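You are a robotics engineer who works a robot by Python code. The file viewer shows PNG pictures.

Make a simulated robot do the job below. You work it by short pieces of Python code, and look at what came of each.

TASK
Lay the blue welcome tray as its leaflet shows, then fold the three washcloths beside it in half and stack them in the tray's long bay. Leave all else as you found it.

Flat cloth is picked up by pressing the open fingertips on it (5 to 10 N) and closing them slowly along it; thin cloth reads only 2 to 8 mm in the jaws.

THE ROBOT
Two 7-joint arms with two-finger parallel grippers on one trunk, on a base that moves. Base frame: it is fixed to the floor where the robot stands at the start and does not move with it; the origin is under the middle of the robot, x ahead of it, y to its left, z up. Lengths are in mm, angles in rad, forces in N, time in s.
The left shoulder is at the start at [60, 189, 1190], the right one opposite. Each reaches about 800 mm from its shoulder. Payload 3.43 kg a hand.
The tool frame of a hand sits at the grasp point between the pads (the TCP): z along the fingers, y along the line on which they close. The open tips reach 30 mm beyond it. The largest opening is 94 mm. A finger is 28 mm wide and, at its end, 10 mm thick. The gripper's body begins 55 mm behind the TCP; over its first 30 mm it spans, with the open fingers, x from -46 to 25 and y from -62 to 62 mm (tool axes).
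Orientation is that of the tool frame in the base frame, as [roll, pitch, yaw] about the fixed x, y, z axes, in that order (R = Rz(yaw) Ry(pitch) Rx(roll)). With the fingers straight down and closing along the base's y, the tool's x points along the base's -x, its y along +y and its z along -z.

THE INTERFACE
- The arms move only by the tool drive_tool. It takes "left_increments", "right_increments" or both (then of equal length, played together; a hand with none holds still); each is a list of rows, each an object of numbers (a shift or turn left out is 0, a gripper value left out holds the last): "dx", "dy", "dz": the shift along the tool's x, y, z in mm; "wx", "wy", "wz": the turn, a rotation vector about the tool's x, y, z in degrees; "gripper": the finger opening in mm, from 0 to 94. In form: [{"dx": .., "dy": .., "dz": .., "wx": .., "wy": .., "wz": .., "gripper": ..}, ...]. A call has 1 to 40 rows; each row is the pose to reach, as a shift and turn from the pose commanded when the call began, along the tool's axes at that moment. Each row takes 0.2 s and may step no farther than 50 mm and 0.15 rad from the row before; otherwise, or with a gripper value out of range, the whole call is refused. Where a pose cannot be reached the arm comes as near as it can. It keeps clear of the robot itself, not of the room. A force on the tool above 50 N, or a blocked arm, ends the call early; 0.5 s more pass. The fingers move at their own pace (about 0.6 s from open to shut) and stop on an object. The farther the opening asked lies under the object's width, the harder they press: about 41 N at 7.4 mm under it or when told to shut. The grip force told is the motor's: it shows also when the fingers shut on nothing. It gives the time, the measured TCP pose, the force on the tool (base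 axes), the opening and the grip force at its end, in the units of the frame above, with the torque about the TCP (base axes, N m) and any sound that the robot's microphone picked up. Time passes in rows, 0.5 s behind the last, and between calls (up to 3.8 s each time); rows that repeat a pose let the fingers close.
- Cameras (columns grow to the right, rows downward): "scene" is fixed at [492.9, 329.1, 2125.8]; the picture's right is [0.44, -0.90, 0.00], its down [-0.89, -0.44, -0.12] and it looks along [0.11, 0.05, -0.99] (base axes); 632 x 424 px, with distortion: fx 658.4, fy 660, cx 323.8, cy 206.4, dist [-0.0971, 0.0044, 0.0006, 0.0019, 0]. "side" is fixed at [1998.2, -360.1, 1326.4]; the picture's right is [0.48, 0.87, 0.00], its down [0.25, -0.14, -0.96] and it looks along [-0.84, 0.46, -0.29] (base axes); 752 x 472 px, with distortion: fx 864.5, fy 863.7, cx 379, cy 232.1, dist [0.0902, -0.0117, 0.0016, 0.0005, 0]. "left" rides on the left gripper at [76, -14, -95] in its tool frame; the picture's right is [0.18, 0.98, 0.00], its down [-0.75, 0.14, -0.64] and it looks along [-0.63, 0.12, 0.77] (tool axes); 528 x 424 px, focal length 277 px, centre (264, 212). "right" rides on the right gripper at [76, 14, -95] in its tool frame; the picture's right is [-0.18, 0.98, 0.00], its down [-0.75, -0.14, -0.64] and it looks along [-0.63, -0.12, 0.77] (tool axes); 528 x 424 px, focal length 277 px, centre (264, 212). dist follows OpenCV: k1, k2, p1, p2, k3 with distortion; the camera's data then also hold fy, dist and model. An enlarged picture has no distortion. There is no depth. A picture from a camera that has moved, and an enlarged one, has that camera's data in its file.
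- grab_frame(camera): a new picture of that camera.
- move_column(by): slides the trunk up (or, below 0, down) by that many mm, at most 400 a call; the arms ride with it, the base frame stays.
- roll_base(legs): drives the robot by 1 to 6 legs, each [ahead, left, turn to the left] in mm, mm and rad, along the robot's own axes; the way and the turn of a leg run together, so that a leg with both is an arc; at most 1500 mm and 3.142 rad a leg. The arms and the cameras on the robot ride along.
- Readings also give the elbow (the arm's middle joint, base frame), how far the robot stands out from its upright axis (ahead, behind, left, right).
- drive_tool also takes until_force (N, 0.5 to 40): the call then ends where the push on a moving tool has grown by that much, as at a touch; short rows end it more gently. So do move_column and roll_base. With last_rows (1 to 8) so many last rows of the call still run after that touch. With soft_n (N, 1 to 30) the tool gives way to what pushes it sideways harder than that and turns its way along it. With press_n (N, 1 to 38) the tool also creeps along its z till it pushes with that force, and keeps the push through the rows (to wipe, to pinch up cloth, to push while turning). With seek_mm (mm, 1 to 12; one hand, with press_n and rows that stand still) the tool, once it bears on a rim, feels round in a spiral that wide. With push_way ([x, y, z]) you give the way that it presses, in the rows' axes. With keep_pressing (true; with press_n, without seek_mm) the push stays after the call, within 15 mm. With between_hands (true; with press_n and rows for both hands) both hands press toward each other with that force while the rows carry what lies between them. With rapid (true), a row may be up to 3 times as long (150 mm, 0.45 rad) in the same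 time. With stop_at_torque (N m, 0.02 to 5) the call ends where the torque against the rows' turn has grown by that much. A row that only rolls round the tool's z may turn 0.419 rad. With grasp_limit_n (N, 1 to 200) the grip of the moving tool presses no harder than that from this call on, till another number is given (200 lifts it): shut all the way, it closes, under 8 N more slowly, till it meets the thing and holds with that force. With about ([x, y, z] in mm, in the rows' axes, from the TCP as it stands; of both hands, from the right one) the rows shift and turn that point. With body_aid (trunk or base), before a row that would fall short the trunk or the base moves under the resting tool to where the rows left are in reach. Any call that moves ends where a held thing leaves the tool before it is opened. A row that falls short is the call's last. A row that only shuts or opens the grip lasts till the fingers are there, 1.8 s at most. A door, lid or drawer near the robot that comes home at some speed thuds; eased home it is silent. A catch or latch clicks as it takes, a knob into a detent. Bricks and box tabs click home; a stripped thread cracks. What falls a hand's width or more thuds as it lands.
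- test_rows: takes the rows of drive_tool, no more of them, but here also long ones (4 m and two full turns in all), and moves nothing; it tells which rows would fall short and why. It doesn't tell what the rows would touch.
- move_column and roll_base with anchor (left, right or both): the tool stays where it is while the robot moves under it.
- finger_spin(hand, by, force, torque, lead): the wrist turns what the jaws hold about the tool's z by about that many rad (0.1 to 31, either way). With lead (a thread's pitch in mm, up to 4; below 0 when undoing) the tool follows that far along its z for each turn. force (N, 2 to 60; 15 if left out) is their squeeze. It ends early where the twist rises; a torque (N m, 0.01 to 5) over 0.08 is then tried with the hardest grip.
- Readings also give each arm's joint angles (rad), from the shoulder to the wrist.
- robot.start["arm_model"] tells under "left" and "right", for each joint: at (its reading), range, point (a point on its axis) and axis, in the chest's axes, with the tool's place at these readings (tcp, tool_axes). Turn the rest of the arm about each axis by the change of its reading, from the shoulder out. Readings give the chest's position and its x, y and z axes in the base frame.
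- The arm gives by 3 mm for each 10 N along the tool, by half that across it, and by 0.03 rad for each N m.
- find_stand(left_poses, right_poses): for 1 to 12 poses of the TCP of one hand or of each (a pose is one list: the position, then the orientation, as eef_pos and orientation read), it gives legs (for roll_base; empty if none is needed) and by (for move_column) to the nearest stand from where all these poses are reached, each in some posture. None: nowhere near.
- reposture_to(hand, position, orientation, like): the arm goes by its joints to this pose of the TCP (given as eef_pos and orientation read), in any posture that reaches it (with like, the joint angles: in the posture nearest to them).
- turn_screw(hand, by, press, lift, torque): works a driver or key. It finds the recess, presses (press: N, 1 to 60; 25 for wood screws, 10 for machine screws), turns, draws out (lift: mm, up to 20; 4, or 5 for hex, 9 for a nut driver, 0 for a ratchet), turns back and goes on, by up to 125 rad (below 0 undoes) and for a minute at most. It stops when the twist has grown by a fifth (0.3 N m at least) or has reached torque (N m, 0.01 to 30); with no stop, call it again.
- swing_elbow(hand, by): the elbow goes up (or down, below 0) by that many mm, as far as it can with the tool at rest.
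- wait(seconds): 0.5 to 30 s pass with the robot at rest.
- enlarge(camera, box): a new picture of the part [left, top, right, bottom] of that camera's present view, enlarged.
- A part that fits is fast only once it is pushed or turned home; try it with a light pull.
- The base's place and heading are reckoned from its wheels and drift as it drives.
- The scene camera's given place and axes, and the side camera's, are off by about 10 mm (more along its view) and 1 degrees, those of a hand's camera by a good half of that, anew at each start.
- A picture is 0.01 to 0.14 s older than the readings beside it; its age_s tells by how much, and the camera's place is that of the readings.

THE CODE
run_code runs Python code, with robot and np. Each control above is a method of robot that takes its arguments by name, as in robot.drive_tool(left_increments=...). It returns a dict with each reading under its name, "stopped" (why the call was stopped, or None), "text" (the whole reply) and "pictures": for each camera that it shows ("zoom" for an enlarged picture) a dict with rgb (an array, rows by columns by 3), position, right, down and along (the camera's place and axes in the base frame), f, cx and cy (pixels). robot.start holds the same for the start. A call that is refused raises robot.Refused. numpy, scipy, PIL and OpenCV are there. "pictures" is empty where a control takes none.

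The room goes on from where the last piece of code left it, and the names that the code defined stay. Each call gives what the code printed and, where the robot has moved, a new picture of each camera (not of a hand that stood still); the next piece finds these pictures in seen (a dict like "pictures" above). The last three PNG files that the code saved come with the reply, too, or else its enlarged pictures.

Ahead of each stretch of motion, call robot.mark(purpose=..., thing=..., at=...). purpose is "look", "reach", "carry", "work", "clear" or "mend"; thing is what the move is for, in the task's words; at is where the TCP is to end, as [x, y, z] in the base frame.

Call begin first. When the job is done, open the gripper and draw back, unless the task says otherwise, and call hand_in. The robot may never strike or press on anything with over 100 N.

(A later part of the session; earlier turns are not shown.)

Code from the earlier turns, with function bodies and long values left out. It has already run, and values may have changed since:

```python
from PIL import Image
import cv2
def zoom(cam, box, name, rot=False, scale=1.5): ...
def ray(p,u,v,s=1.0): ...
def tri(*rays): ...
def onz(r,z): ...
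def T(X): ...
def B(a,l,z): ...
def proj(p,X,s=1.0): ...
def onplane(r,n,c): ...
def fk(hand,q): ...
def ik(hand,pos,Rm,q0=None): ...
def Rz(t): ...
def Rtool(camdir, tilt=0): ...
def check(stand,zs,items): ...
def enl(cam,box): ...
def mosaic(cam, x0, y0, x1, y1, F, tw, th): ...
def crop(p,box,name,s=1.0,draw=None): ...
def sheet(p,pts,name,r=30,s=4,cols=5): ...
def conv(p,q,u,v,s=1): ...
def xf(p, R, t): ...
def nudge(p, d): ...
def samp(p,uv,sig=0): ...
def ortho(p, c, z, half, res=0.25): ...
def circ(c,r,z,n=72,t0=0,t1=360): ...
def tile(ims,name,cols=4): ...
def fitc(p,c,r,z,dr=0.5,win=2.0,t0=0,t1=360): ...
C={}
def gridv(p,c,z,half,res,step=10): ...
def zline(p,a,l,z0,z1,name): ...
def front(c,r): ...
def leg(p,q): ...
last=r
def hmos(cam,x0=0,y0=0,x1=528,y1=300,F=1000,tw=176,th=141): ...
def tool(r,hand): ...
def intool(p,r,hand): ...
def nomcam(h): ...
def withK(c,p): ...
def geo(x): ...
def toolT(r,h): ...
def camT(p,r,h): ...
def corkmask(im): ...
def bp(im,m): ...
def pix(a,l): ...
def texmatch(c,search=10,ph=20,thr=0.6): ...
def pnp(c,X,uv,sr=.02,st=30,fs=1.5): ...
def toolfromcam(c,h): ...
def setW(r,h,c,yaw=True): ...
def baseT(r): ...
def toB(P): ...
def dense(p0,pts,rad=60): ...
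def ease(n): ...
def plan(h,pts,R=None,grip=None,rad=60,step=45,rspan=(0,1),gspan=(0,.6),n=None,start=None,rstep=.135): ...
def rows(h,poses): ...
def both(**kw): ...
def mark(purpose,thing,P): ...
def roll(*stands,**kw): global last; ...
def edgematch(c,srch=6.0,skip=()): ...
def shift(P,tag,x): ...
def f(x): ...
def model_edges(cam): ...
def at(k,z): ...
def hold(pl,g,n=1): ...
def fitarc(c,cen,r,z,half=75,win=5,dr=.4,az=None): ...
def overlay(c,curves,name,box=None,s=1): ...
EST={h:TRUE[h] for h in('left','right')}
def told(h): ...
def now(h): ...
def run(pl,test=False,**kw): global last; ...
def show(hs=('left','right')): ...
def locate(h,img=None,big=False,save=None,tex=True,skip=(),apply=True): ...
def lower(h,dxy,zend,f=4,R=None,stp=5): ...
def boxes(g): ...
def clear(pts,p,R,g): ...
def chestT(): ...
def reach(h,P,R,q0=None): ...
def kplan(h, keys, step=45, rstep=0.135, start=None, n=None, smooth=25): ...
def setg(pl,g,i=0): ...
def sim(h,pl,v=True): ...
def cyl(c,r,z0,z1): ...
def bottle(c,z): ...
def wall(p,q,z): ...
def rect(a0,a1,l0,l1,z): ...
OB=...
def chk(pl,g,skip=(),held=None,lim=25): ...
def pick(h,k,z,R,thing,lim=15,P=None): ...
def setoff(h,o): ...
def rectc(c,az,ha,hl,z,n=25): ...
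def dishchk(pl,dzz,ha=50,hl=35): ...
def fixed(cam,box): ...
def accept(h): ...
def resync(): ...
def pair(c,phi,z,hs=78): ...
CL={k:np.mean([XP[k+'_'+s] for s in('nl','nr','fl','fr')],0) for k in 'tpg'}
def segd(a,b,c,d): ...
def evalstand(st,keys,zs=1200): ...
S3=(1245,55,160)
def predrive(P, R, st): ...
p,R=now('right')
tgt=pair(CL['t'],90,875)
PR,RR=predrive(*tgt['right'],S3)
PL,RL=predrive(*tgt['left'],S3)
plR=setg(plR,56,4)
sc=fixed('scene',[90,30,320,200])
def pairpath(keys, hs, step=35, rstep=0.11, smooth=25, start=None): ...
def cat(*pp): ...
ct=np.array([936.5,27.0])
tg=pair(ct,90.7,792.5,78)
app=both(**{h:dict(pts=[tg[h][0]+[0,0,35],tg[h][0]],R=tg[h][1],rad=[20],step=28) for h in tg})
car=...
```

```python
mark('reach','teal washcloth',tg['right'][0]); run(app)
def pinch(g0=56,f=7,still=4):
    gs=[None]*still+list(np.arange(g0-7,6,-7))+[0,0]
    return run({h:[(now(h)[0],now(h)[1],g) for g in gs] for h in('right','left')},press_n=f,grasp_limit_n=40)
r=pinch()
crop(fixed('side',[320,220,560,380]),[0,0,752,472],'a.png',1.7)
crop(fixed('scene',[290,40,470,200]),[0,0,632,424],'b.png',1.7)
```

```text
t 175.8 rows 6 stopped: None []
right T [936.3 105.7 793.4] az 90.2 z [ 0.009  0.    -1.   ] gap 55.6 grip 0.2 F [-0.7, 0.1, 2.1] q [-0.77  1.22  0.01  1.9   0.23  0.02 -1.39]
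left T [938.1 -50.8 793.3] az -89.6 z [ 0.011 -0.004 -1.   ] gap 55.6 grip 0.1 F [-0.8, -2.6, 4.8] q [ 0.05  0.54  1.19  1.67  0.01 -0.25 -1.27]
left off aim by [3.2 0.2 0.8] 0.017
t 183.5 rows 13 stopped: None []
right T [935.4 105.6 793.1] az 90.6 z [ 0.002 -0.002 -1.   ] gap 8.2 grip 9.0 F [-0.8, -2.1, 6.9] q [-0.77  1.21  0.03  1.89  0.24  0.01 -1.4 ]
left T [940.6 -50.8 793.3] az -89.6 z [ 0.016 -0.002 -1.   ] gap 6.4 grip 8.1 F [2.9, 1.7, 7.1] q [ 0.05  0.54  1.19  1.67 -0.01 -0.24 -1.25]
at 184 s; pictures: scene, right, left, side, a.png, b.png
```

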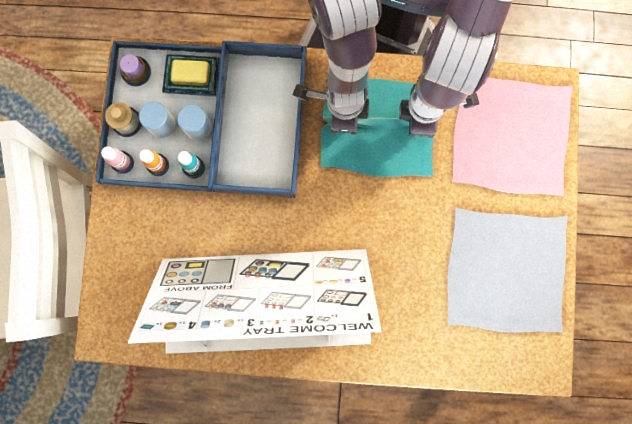

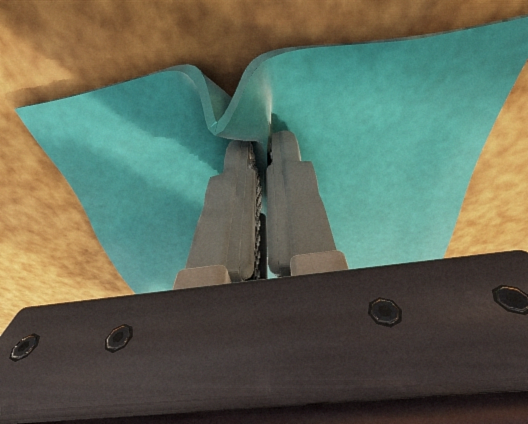

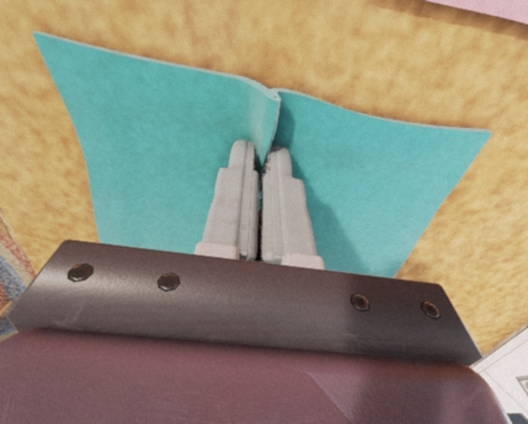

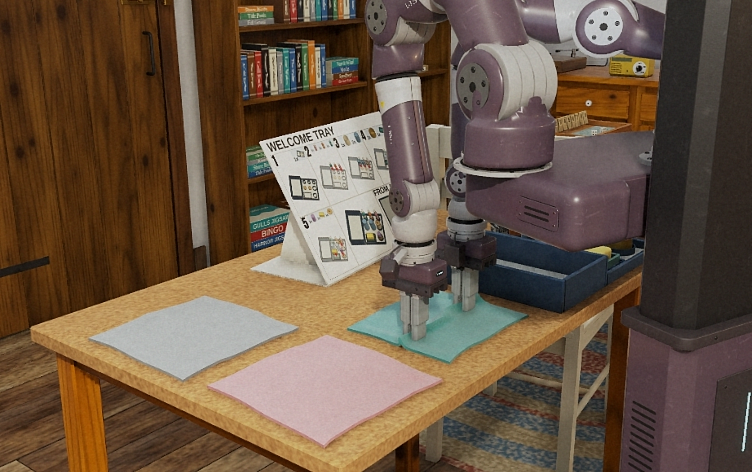

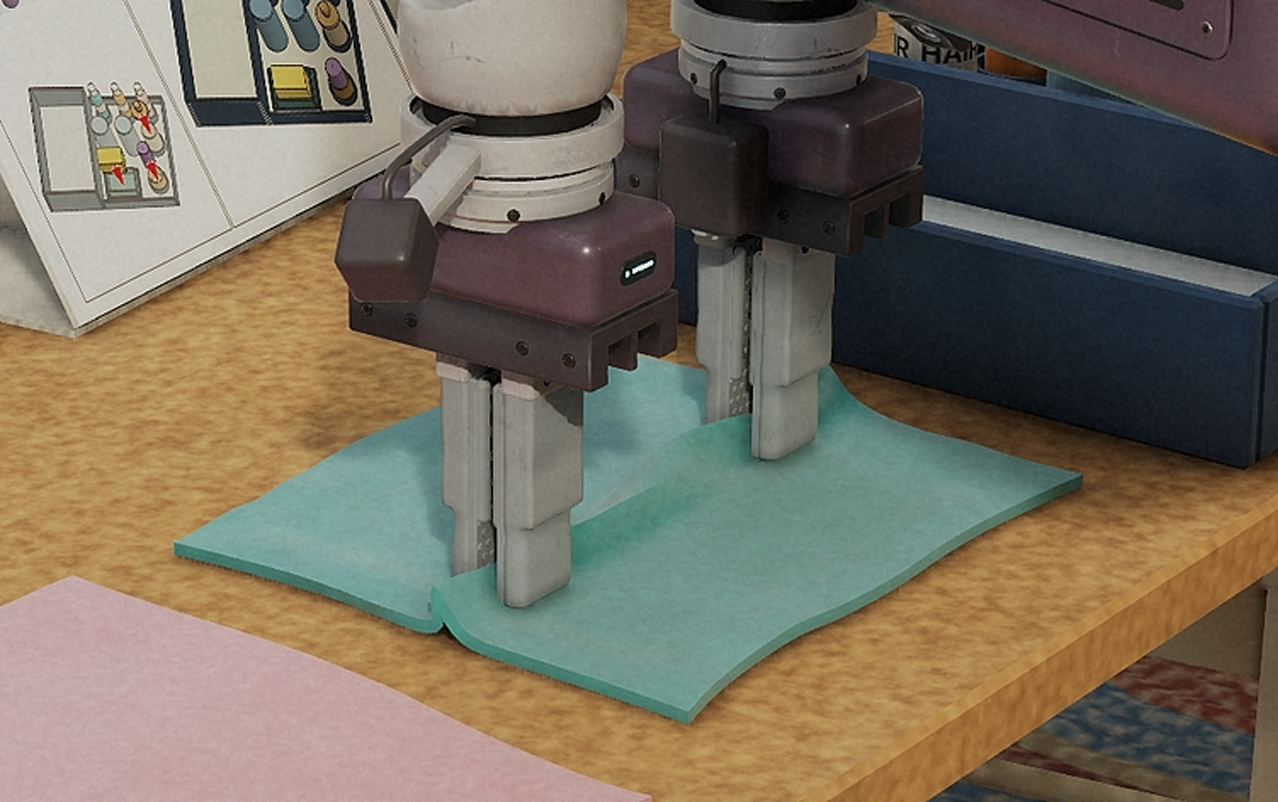

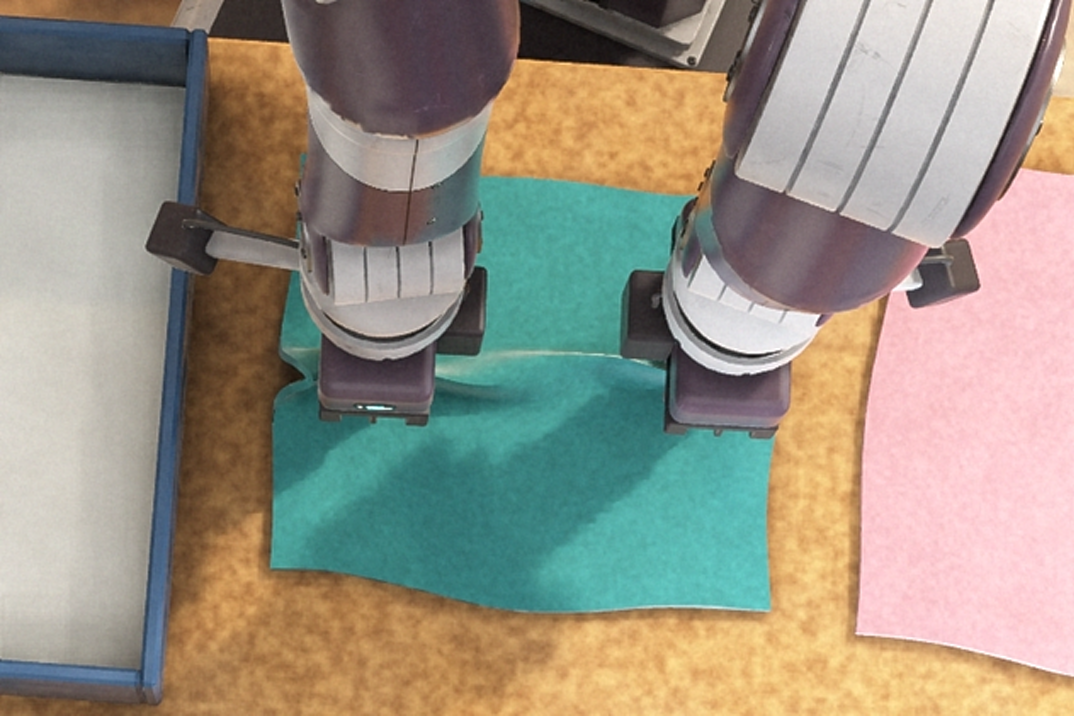

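```python
for h in EST: EST[h]=(told(h)[0]+[0,0,-1.5],tg[h][1])
mark('work','teal washcloth',np.r_[tg['right'][0][:2],925])
pl=pairpath([(ct[0]+1,ct[1],810,91),(ct[0]+1,ct[1],925,90.7)],77,step=25); run(pl)
crop(fixed('side',[320,170,560,380]),[0,0,752,472],'a.png',1.7)
a=hmos('right',F=600,y1=270)['rgb'];b=hmos('left',F=600,y1=270)['rgb']; tile([a,b],'b.png',1)
```

```text
left off aim by [-2.6 -0.1  0.1] 0.009
t 185.6 rows 8 stopped: None []
right T [937.  104.  924.1] az 90.6 z [ 0.012 -0.004 -1.   ] gap 4.4 grip 41.4 F [0.0, -0.4, -0.2] q [-0.77  0.83 -0.02  2.11  0.03  0.22 -1.19]
left T [935.9 -50.1 925.1] az -89.6 z [ 0.007  0.    -1.   ] gap 5.8 grip 6.0 F [-0.2, 0.4, 0.0] q [ 0.05  0.16  0.87  2.16 -0.02 -0.05 -1.25]
at 188 s; pictures: scene, right, left, side, a.png, b.png
```

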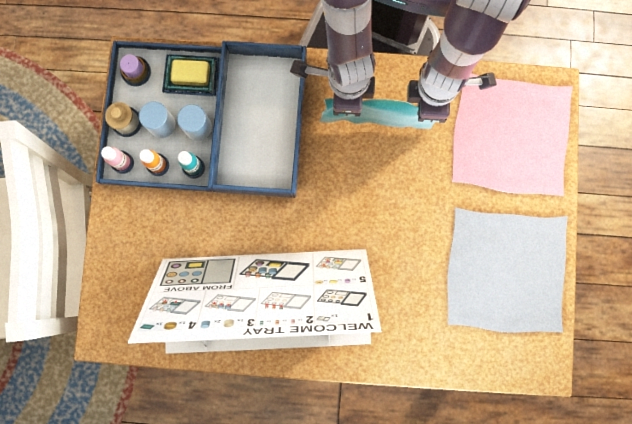

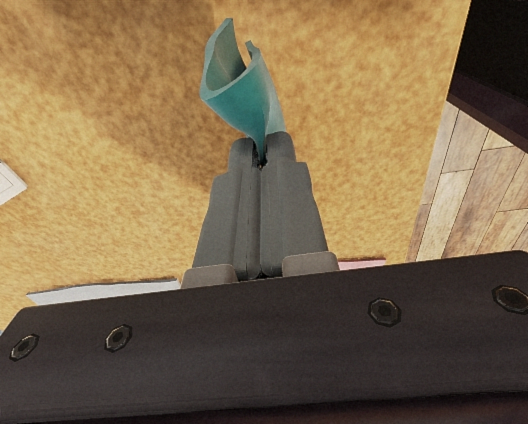

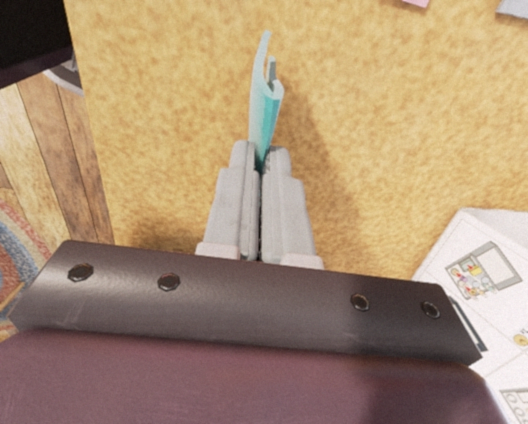

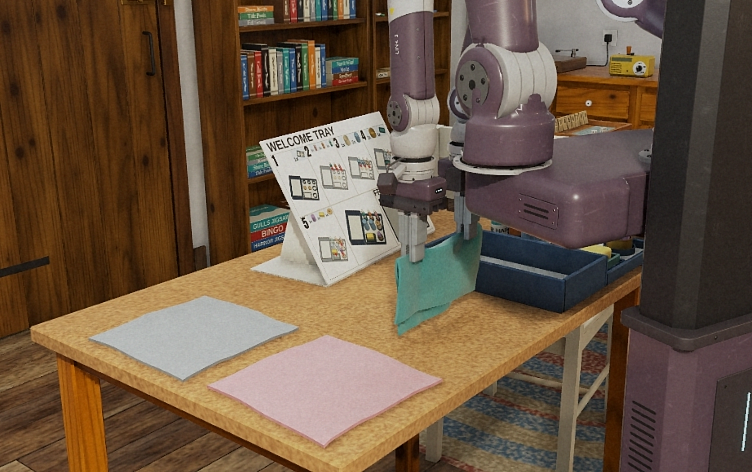

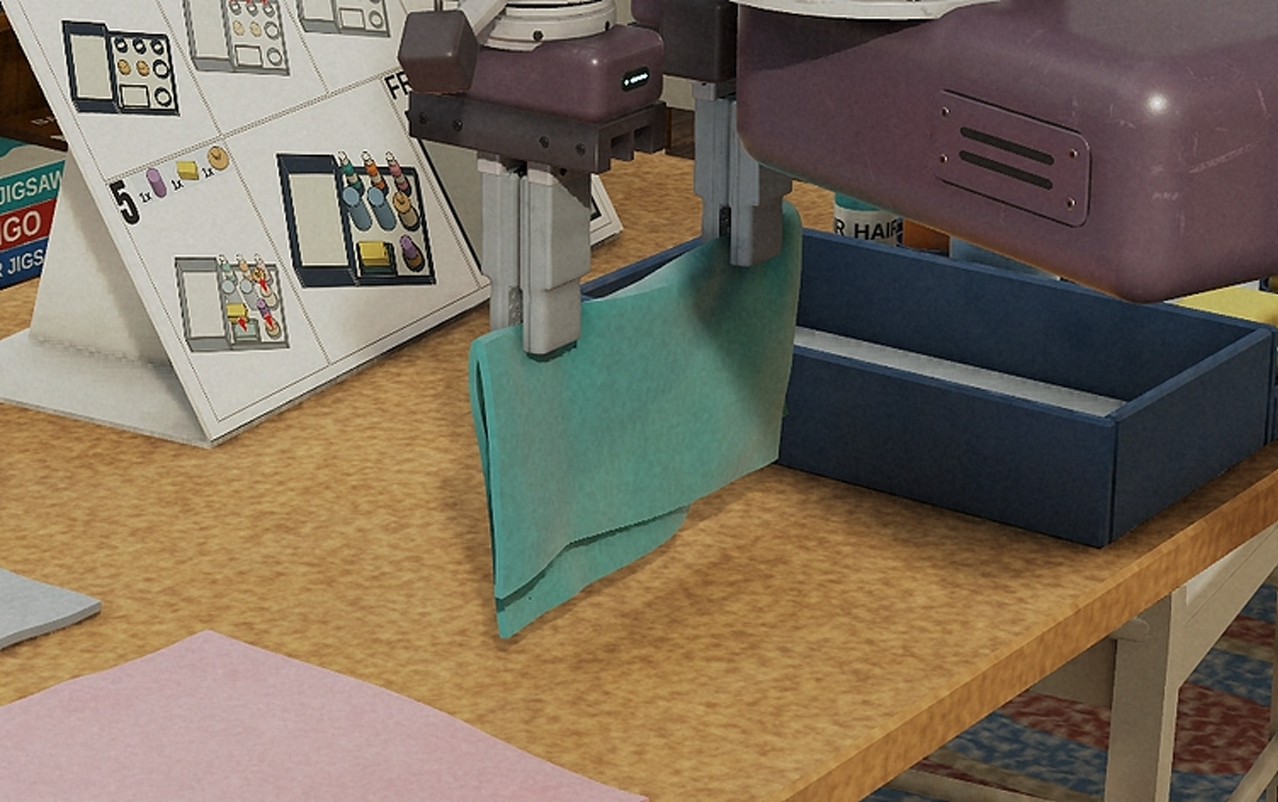

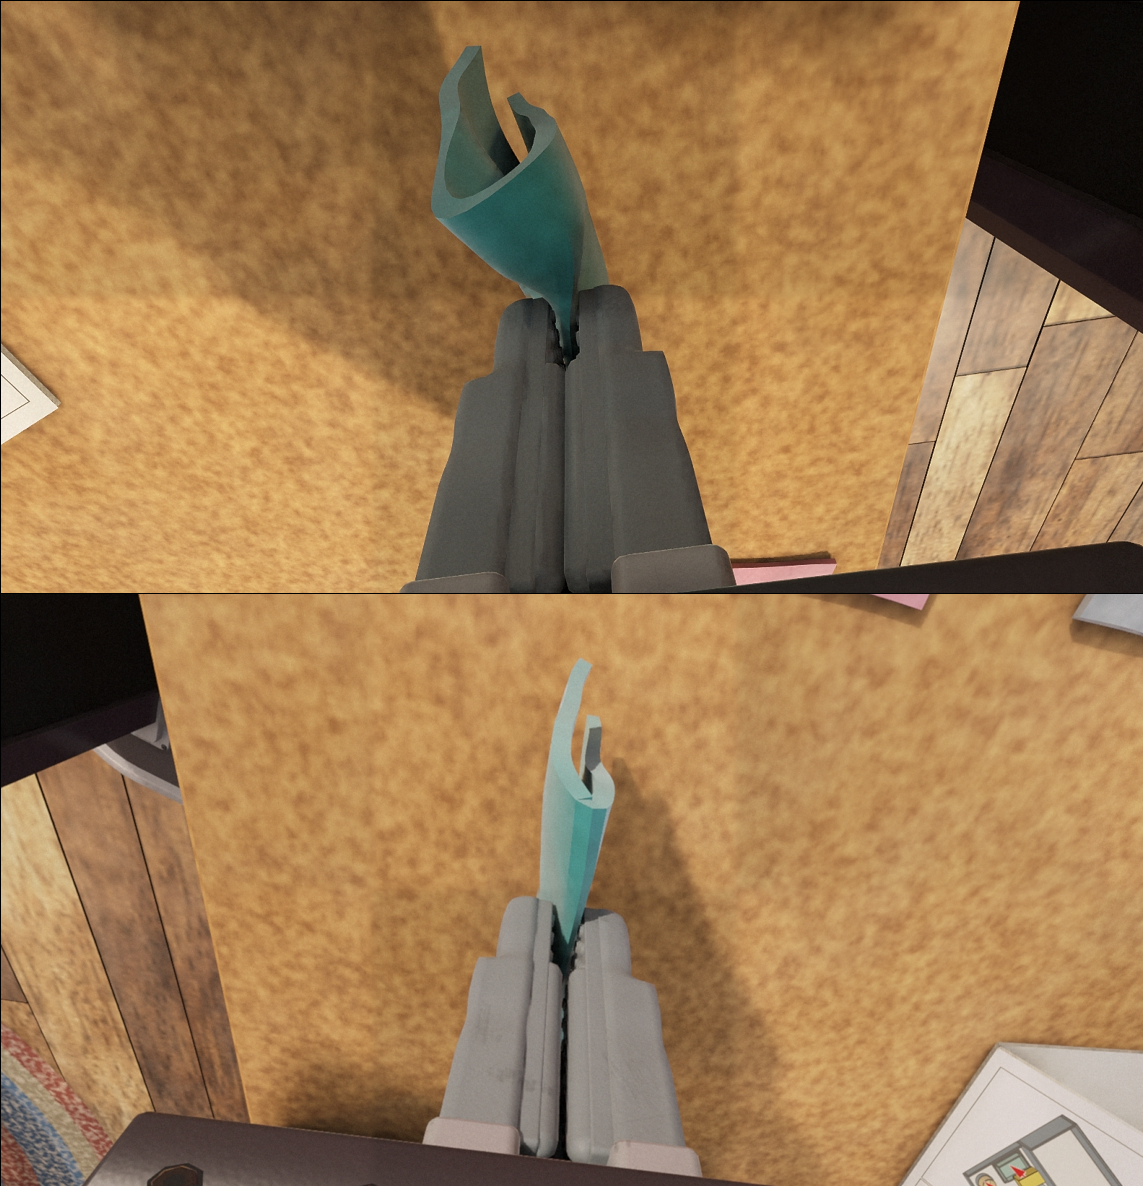

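```python
sd_=fixed('side',[320,170,560,380])
def sideview(p,a,lc,zc,half=(90,140),res=.3):
    zz=zc+np.arange(half[0],-half[0]-1e-6,-res); ll=lc+np.arange(-half[1],half[1]+1e-6,res); Lg,Zg=np.meshgrid(ll,zz)
    uv=proj(p,np.stack([np.full(Lg.size,a),Lg.ravel(),Zg.ravel()],1)).reshape(*Lg.shape,2).astype(np.float32); im=cv2.remap(p['rgb'],uv[...,0],uv[...,1],cv2.INTER_CUBIC); ov=im.copy()
    for z in range(int(np.ceil(zz[-1]/10))*10,int(zz[0]),10): y=int((zz[0]-z)/res); cv2.line(ov,(0,y),(im.shape[1],y),(255,0,0),1)
    for l in range(int(np.ceil(ll[0]/20))*20,int(ll[-1]),20): x=int((l-ll[0])/res); cv2.line(ov,(x,0),(x,im.shape[0]),(255,0,0),1)
    im=cv2.addWeighted(im,.75,ov,.25,0)
    for z in range(int(np.ceil(zz[-1]/20))*20,int(zz[0]),20): cv2.putText(im,str(z),(0,int((zz[0]-z)/res)+4),0,.4,(255,255,255),1)
    for l in range(int(np.ceil(ll[0]/20))*20,int(ll[-1]),20): cv2.putText(im,str(l),(int((l-ll[0])/res)-10,12),0,.4,(255,255,255),1)
    return im
Image.fromarray(sideview(sd_,938,27,840)).save('a.png')
```

```text
at 189 s; pictures: a.png
```

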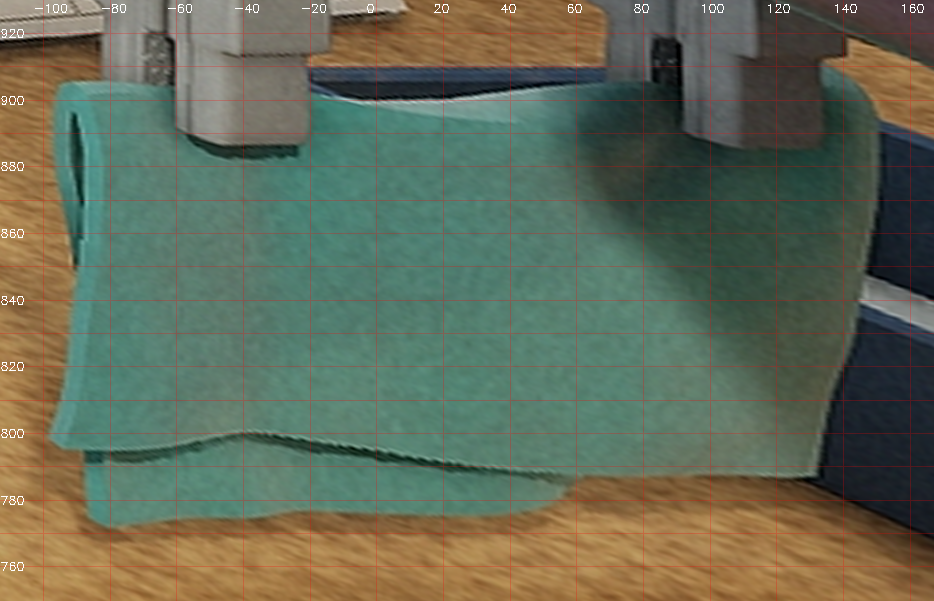

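```python
HS=77
car=pairpath([(934,45,985,80),(926,170,988,35),(922,265,982,4),(922,345,945,0),(922,349,928,0)],HS,step=36,rstep=.11,smooth=25)
def clothchk(pl,Lh=125,half=122):
    res={}
    for i,((pr_,R,_),(pl_,_,_)) in enumerate(zip(pl['right'],pl['left'])):
        m=(pr_+pl_)/2
        for k,Q in OB.items():
            q=(Q-m)@R; d=np.linalg.norm(np.maximum(np.maximum(np.array([-half,-6,20])-q,q-np.array([half,6,30+Lh])),0),axis=1).min()
            if d<res.get(k,(25,))[0]: res[k]=(round(float(d),1),i)
    print('cloth clearance',res)
clothchk(car); clothchk({h:v[:-5] for h,v in car.items()})
for h in car: chk(car[h],8)
lay=pairpath([(922,290,854,0),(922,229,804,0)],HS,step=20,start=(922,349,928,0)); print(len(car['left']))
run(cat(car,lay),test=True)
```

```text
cloth clearance {'bay': (4.0, 19), 'low': (12.0, 19)}
cloth clearance {'bay': (10.6, 13)}
clearance {}
clearance {}
20
31 rows: every row is in reach
at 189 s; pictures: scene, side
```

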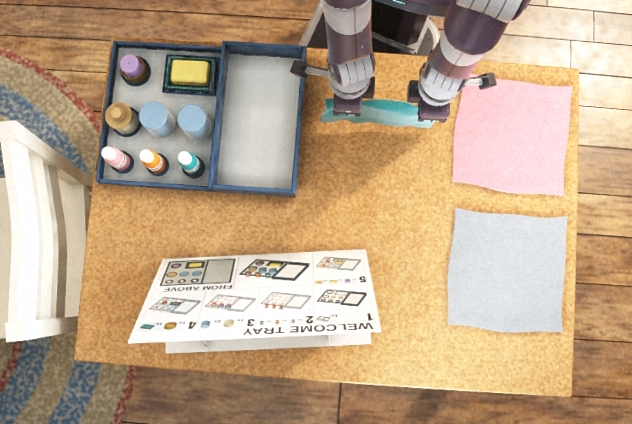

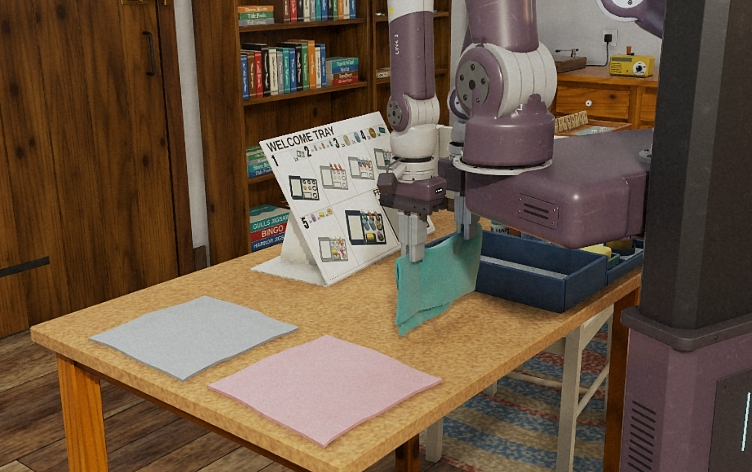

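```python
car=pairpath([(934,45,987,80),(926,170,990,35),(922,265,985,4),(922,340,948,0),(922,345,928,0)],HS,step=36,rstep=.11,smooth=25)
mark('carry','teal washcloth',(999,229,804)); run(car)
locate('left',save='a.png',apply=False); locate('right',save='b.png',apply=False)
crop(fixed('scene',[190,25,340,205]),[0,0,632,424],'c.png',1.8)
```

```text
left off aim by [ 1.8  2.  -1. ] 0.013
t 194.1 rows 20 stopped: None []
right T [999.5 344.7 928.1] az -0.1 z [ 0.008  0.004 -1.   ] gap 4.4 grip 41.1 F [-0.7, -0.4, -0.1] q [ 0.    0.58  0.3   2.24 -0.24  0.03 -0.12]
left T [846.8 347.  927. ] az 179.7 z [ 0.012 -0.002 -1.   ] gap 5.8 grip 6.0 F [0.0, 0.3, 0.0] q [-0.67  1.07  0.24  0.94  0.01  0.89 -2.14]
left edges 140 (0.17) tex 26 (0.20) true [844.2 348.8 928.7] corr [-2.6  1.8  1.7] rot [0.49 0.44 0.3 ] sd [0.2 0.2 0.1] z [ 0.004  0.007 -1.   ]
right edges 94 (0.23) tex 25 (0.17) true [1000.   346.2  928.2] corr [0.5 1.5 0.1] rot [0.11 0.25 0.22] sd [0.2 0.2 0.2] z [ 0.004  0.006 -1.   ]
at 194 s; pictures: scene, right, left, side, a.png, b.png, c.png
```

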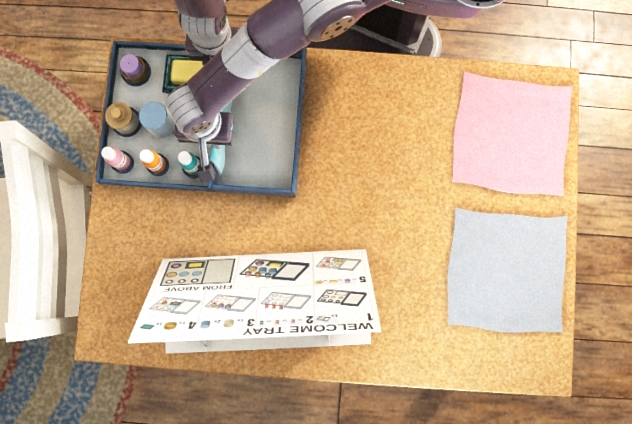

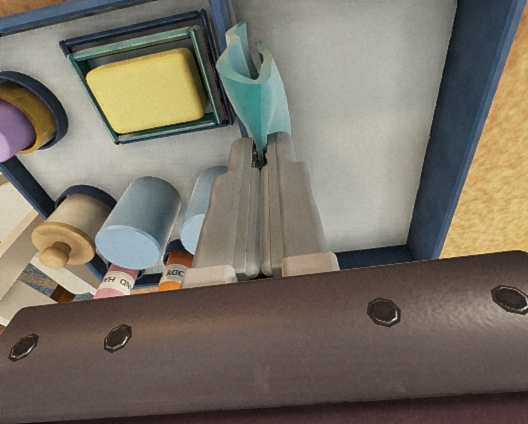

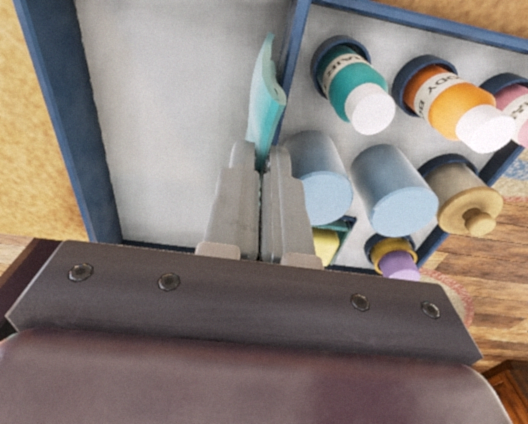

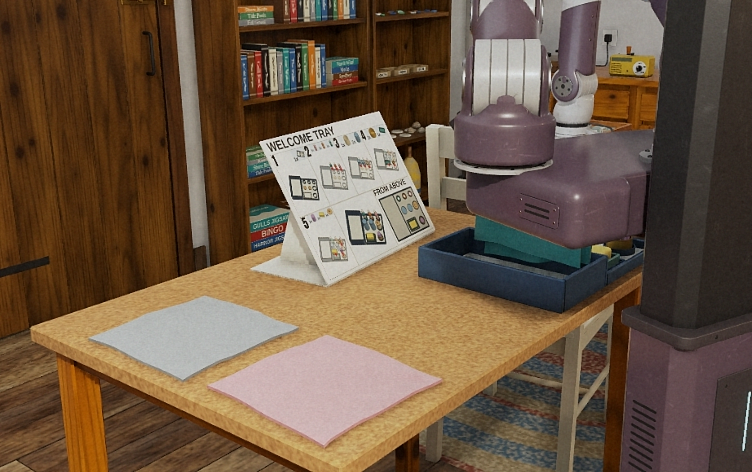

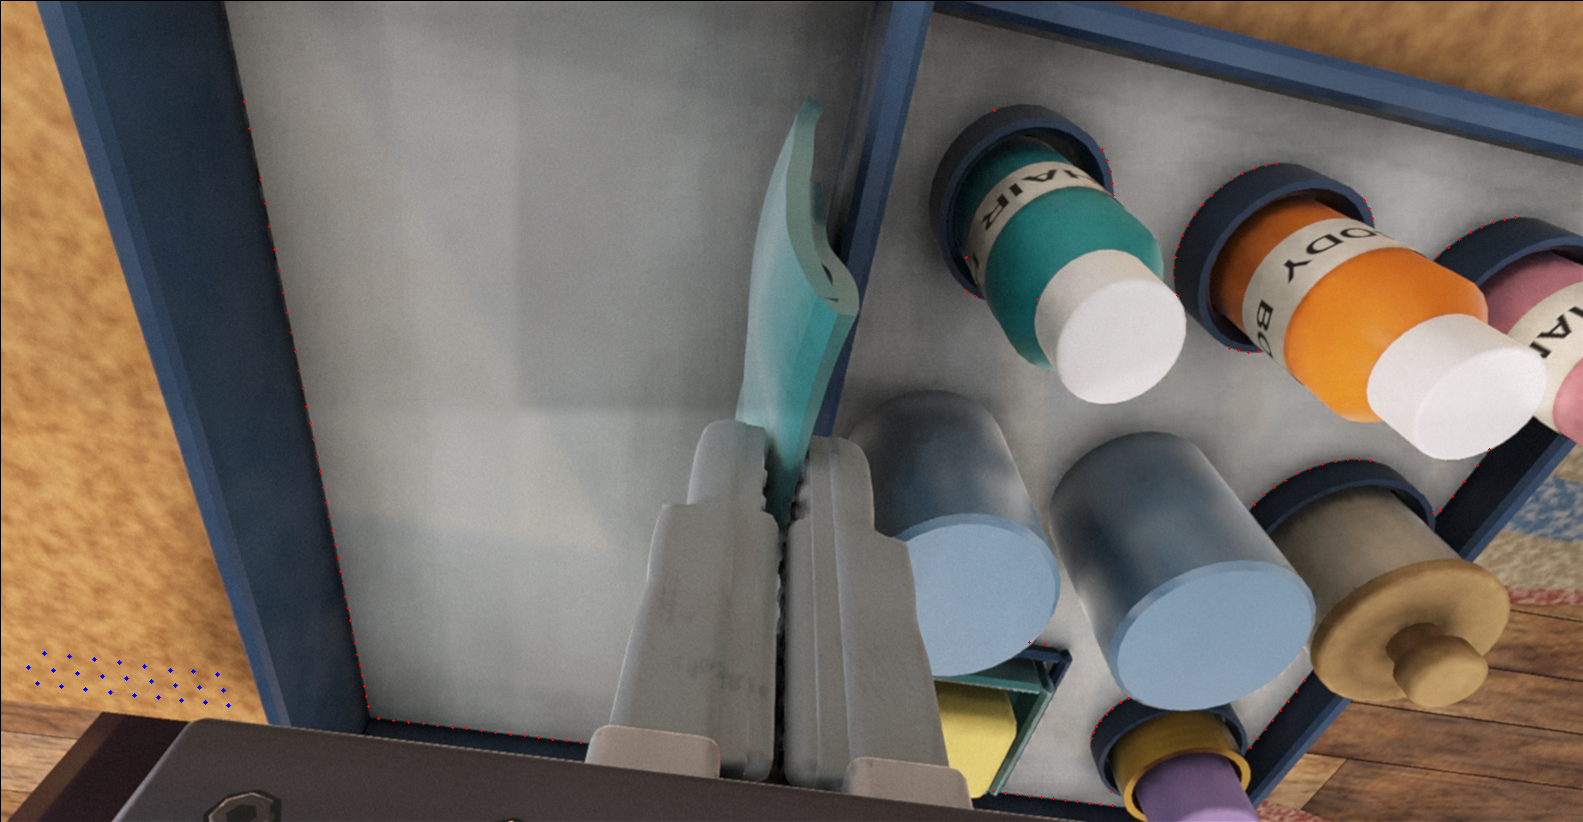

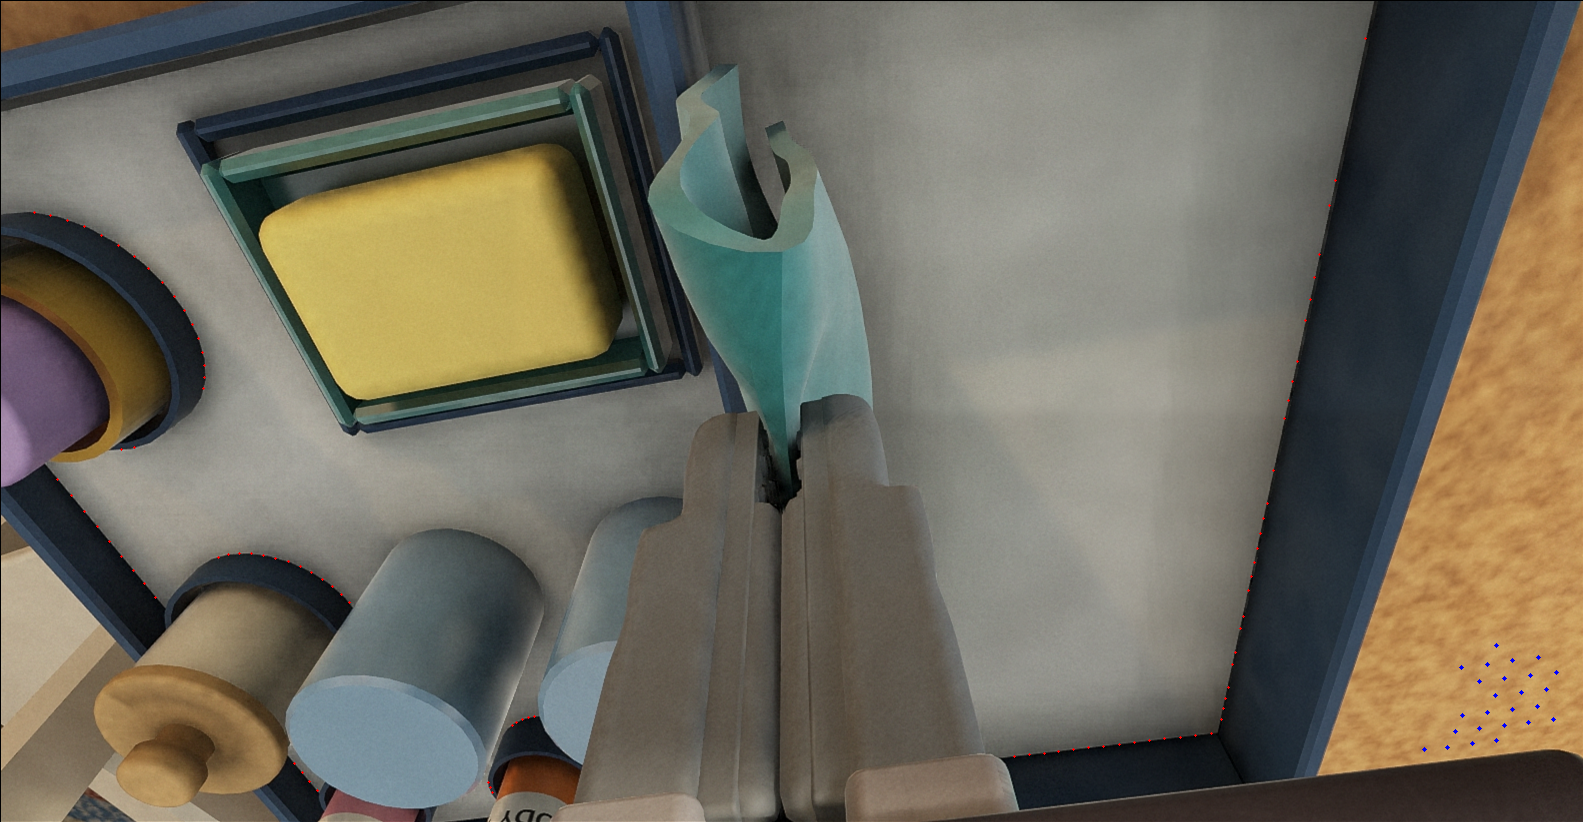

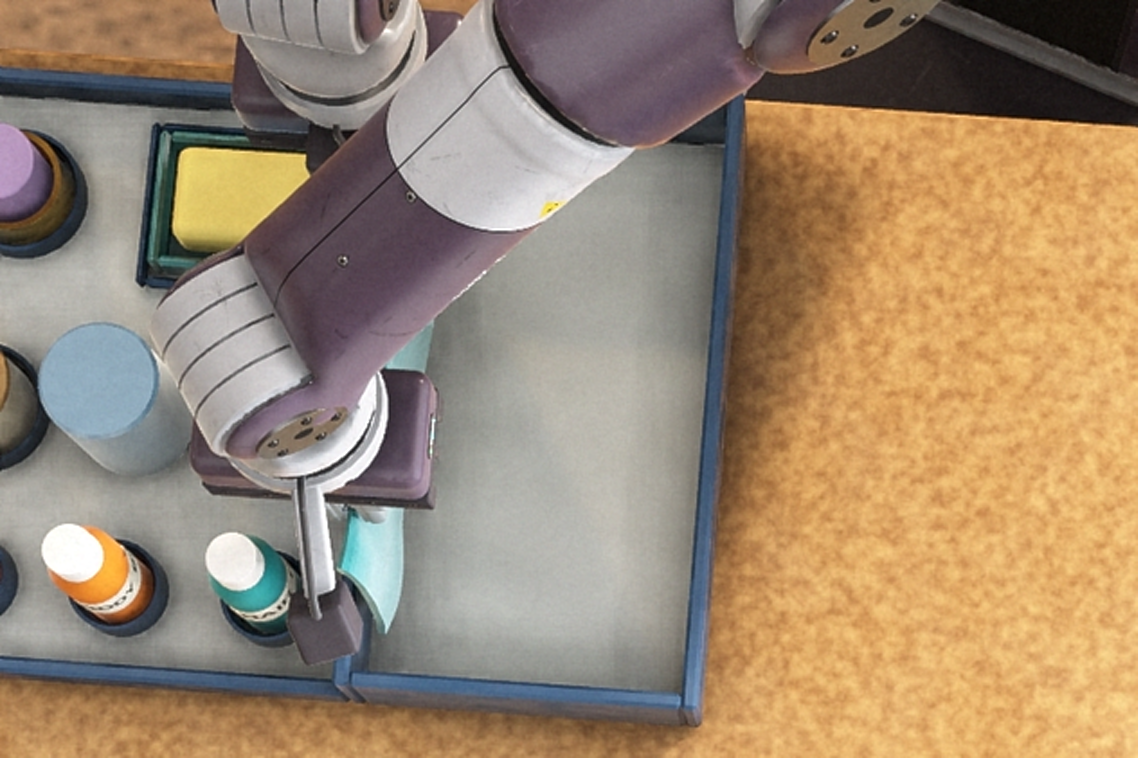

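```python
accept('left');accept('right')
lay=pairpath([(922,345,917,0),(922,288,859,0),(922,231,804,0)],HS+.5,step=14,smooth=8); print(len(lay['left']))
for h in lay: chk(lay[h],8)
mark('carry','teal washcloth',(999,231,804)); run(lay)
locate('left',save='a.png',apply=False); locate('right',save='b.png',apply=False)
crop(fixed('scene',[190,25,340,205]),[0,0,632,424],'c.png',1.8)
```

```text
15
clearance {'bay': (10.0, 14)}
clearance {'bay': (10.0, 14)}
right off aim by [-2.2  4.3  6.4] 0.017
left off aim by [-0.4  0.9  4.4] 0.009
t 198.2 rows 15 stopped: stopped in row 15 (right hand): the arm was blocked (forearm on the other arm); the commanded pose is now the measured one ['the right forearm leant on something, up to 47 N', 'hardest press of base, trunk or arm so far: 47 N', 'stops so far: 1', 'stopped in row 15 (right hand): the arm was blocked (forearm on the other arm); the commanded pose is now the measured one']
right T [997.3 235.3 810.4] az -0.9 z [ 0.005  0.004 -1.   ] gap 4.6 grip 40.9 F [-0.4, 0.5, 2.5] q [-0.41  0.93  0.43  2.04  0.02 -0.24  0.06]
left T [844.1 231.9 808.4] az 179.8 z [ 0.007 -0.004 -1.   ] gap 5.8 grip 6.2 F [-0.2, 0.7, 0.7] q [-0.53  1.04  0.46  1.22  0.01  0.42 -2.27]
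left edges 33 (0.05) tex 1 (0.07) true [844.8 231.7 807. ] corr [ 0.7 -0.1 -1.4] rot [0.95 0.54 0.42] sd [0.3 0.4 0.3] z [-0.003  0.013 -1.   ]
right edges 17 (0.04) tex 1 (0.00) true [996.7 234.  809.2] corr [-0.6 -1.2 -1.2] rot [-0.  0. -0.] sd [0.5 1.3 0.5] z [ 0.005  0.003 -1.   ]
at 198 s; hardest press of base, trunk or arm so far: 47 N; pictures: scene, right, left, side, a.png, b.png, c.png
```

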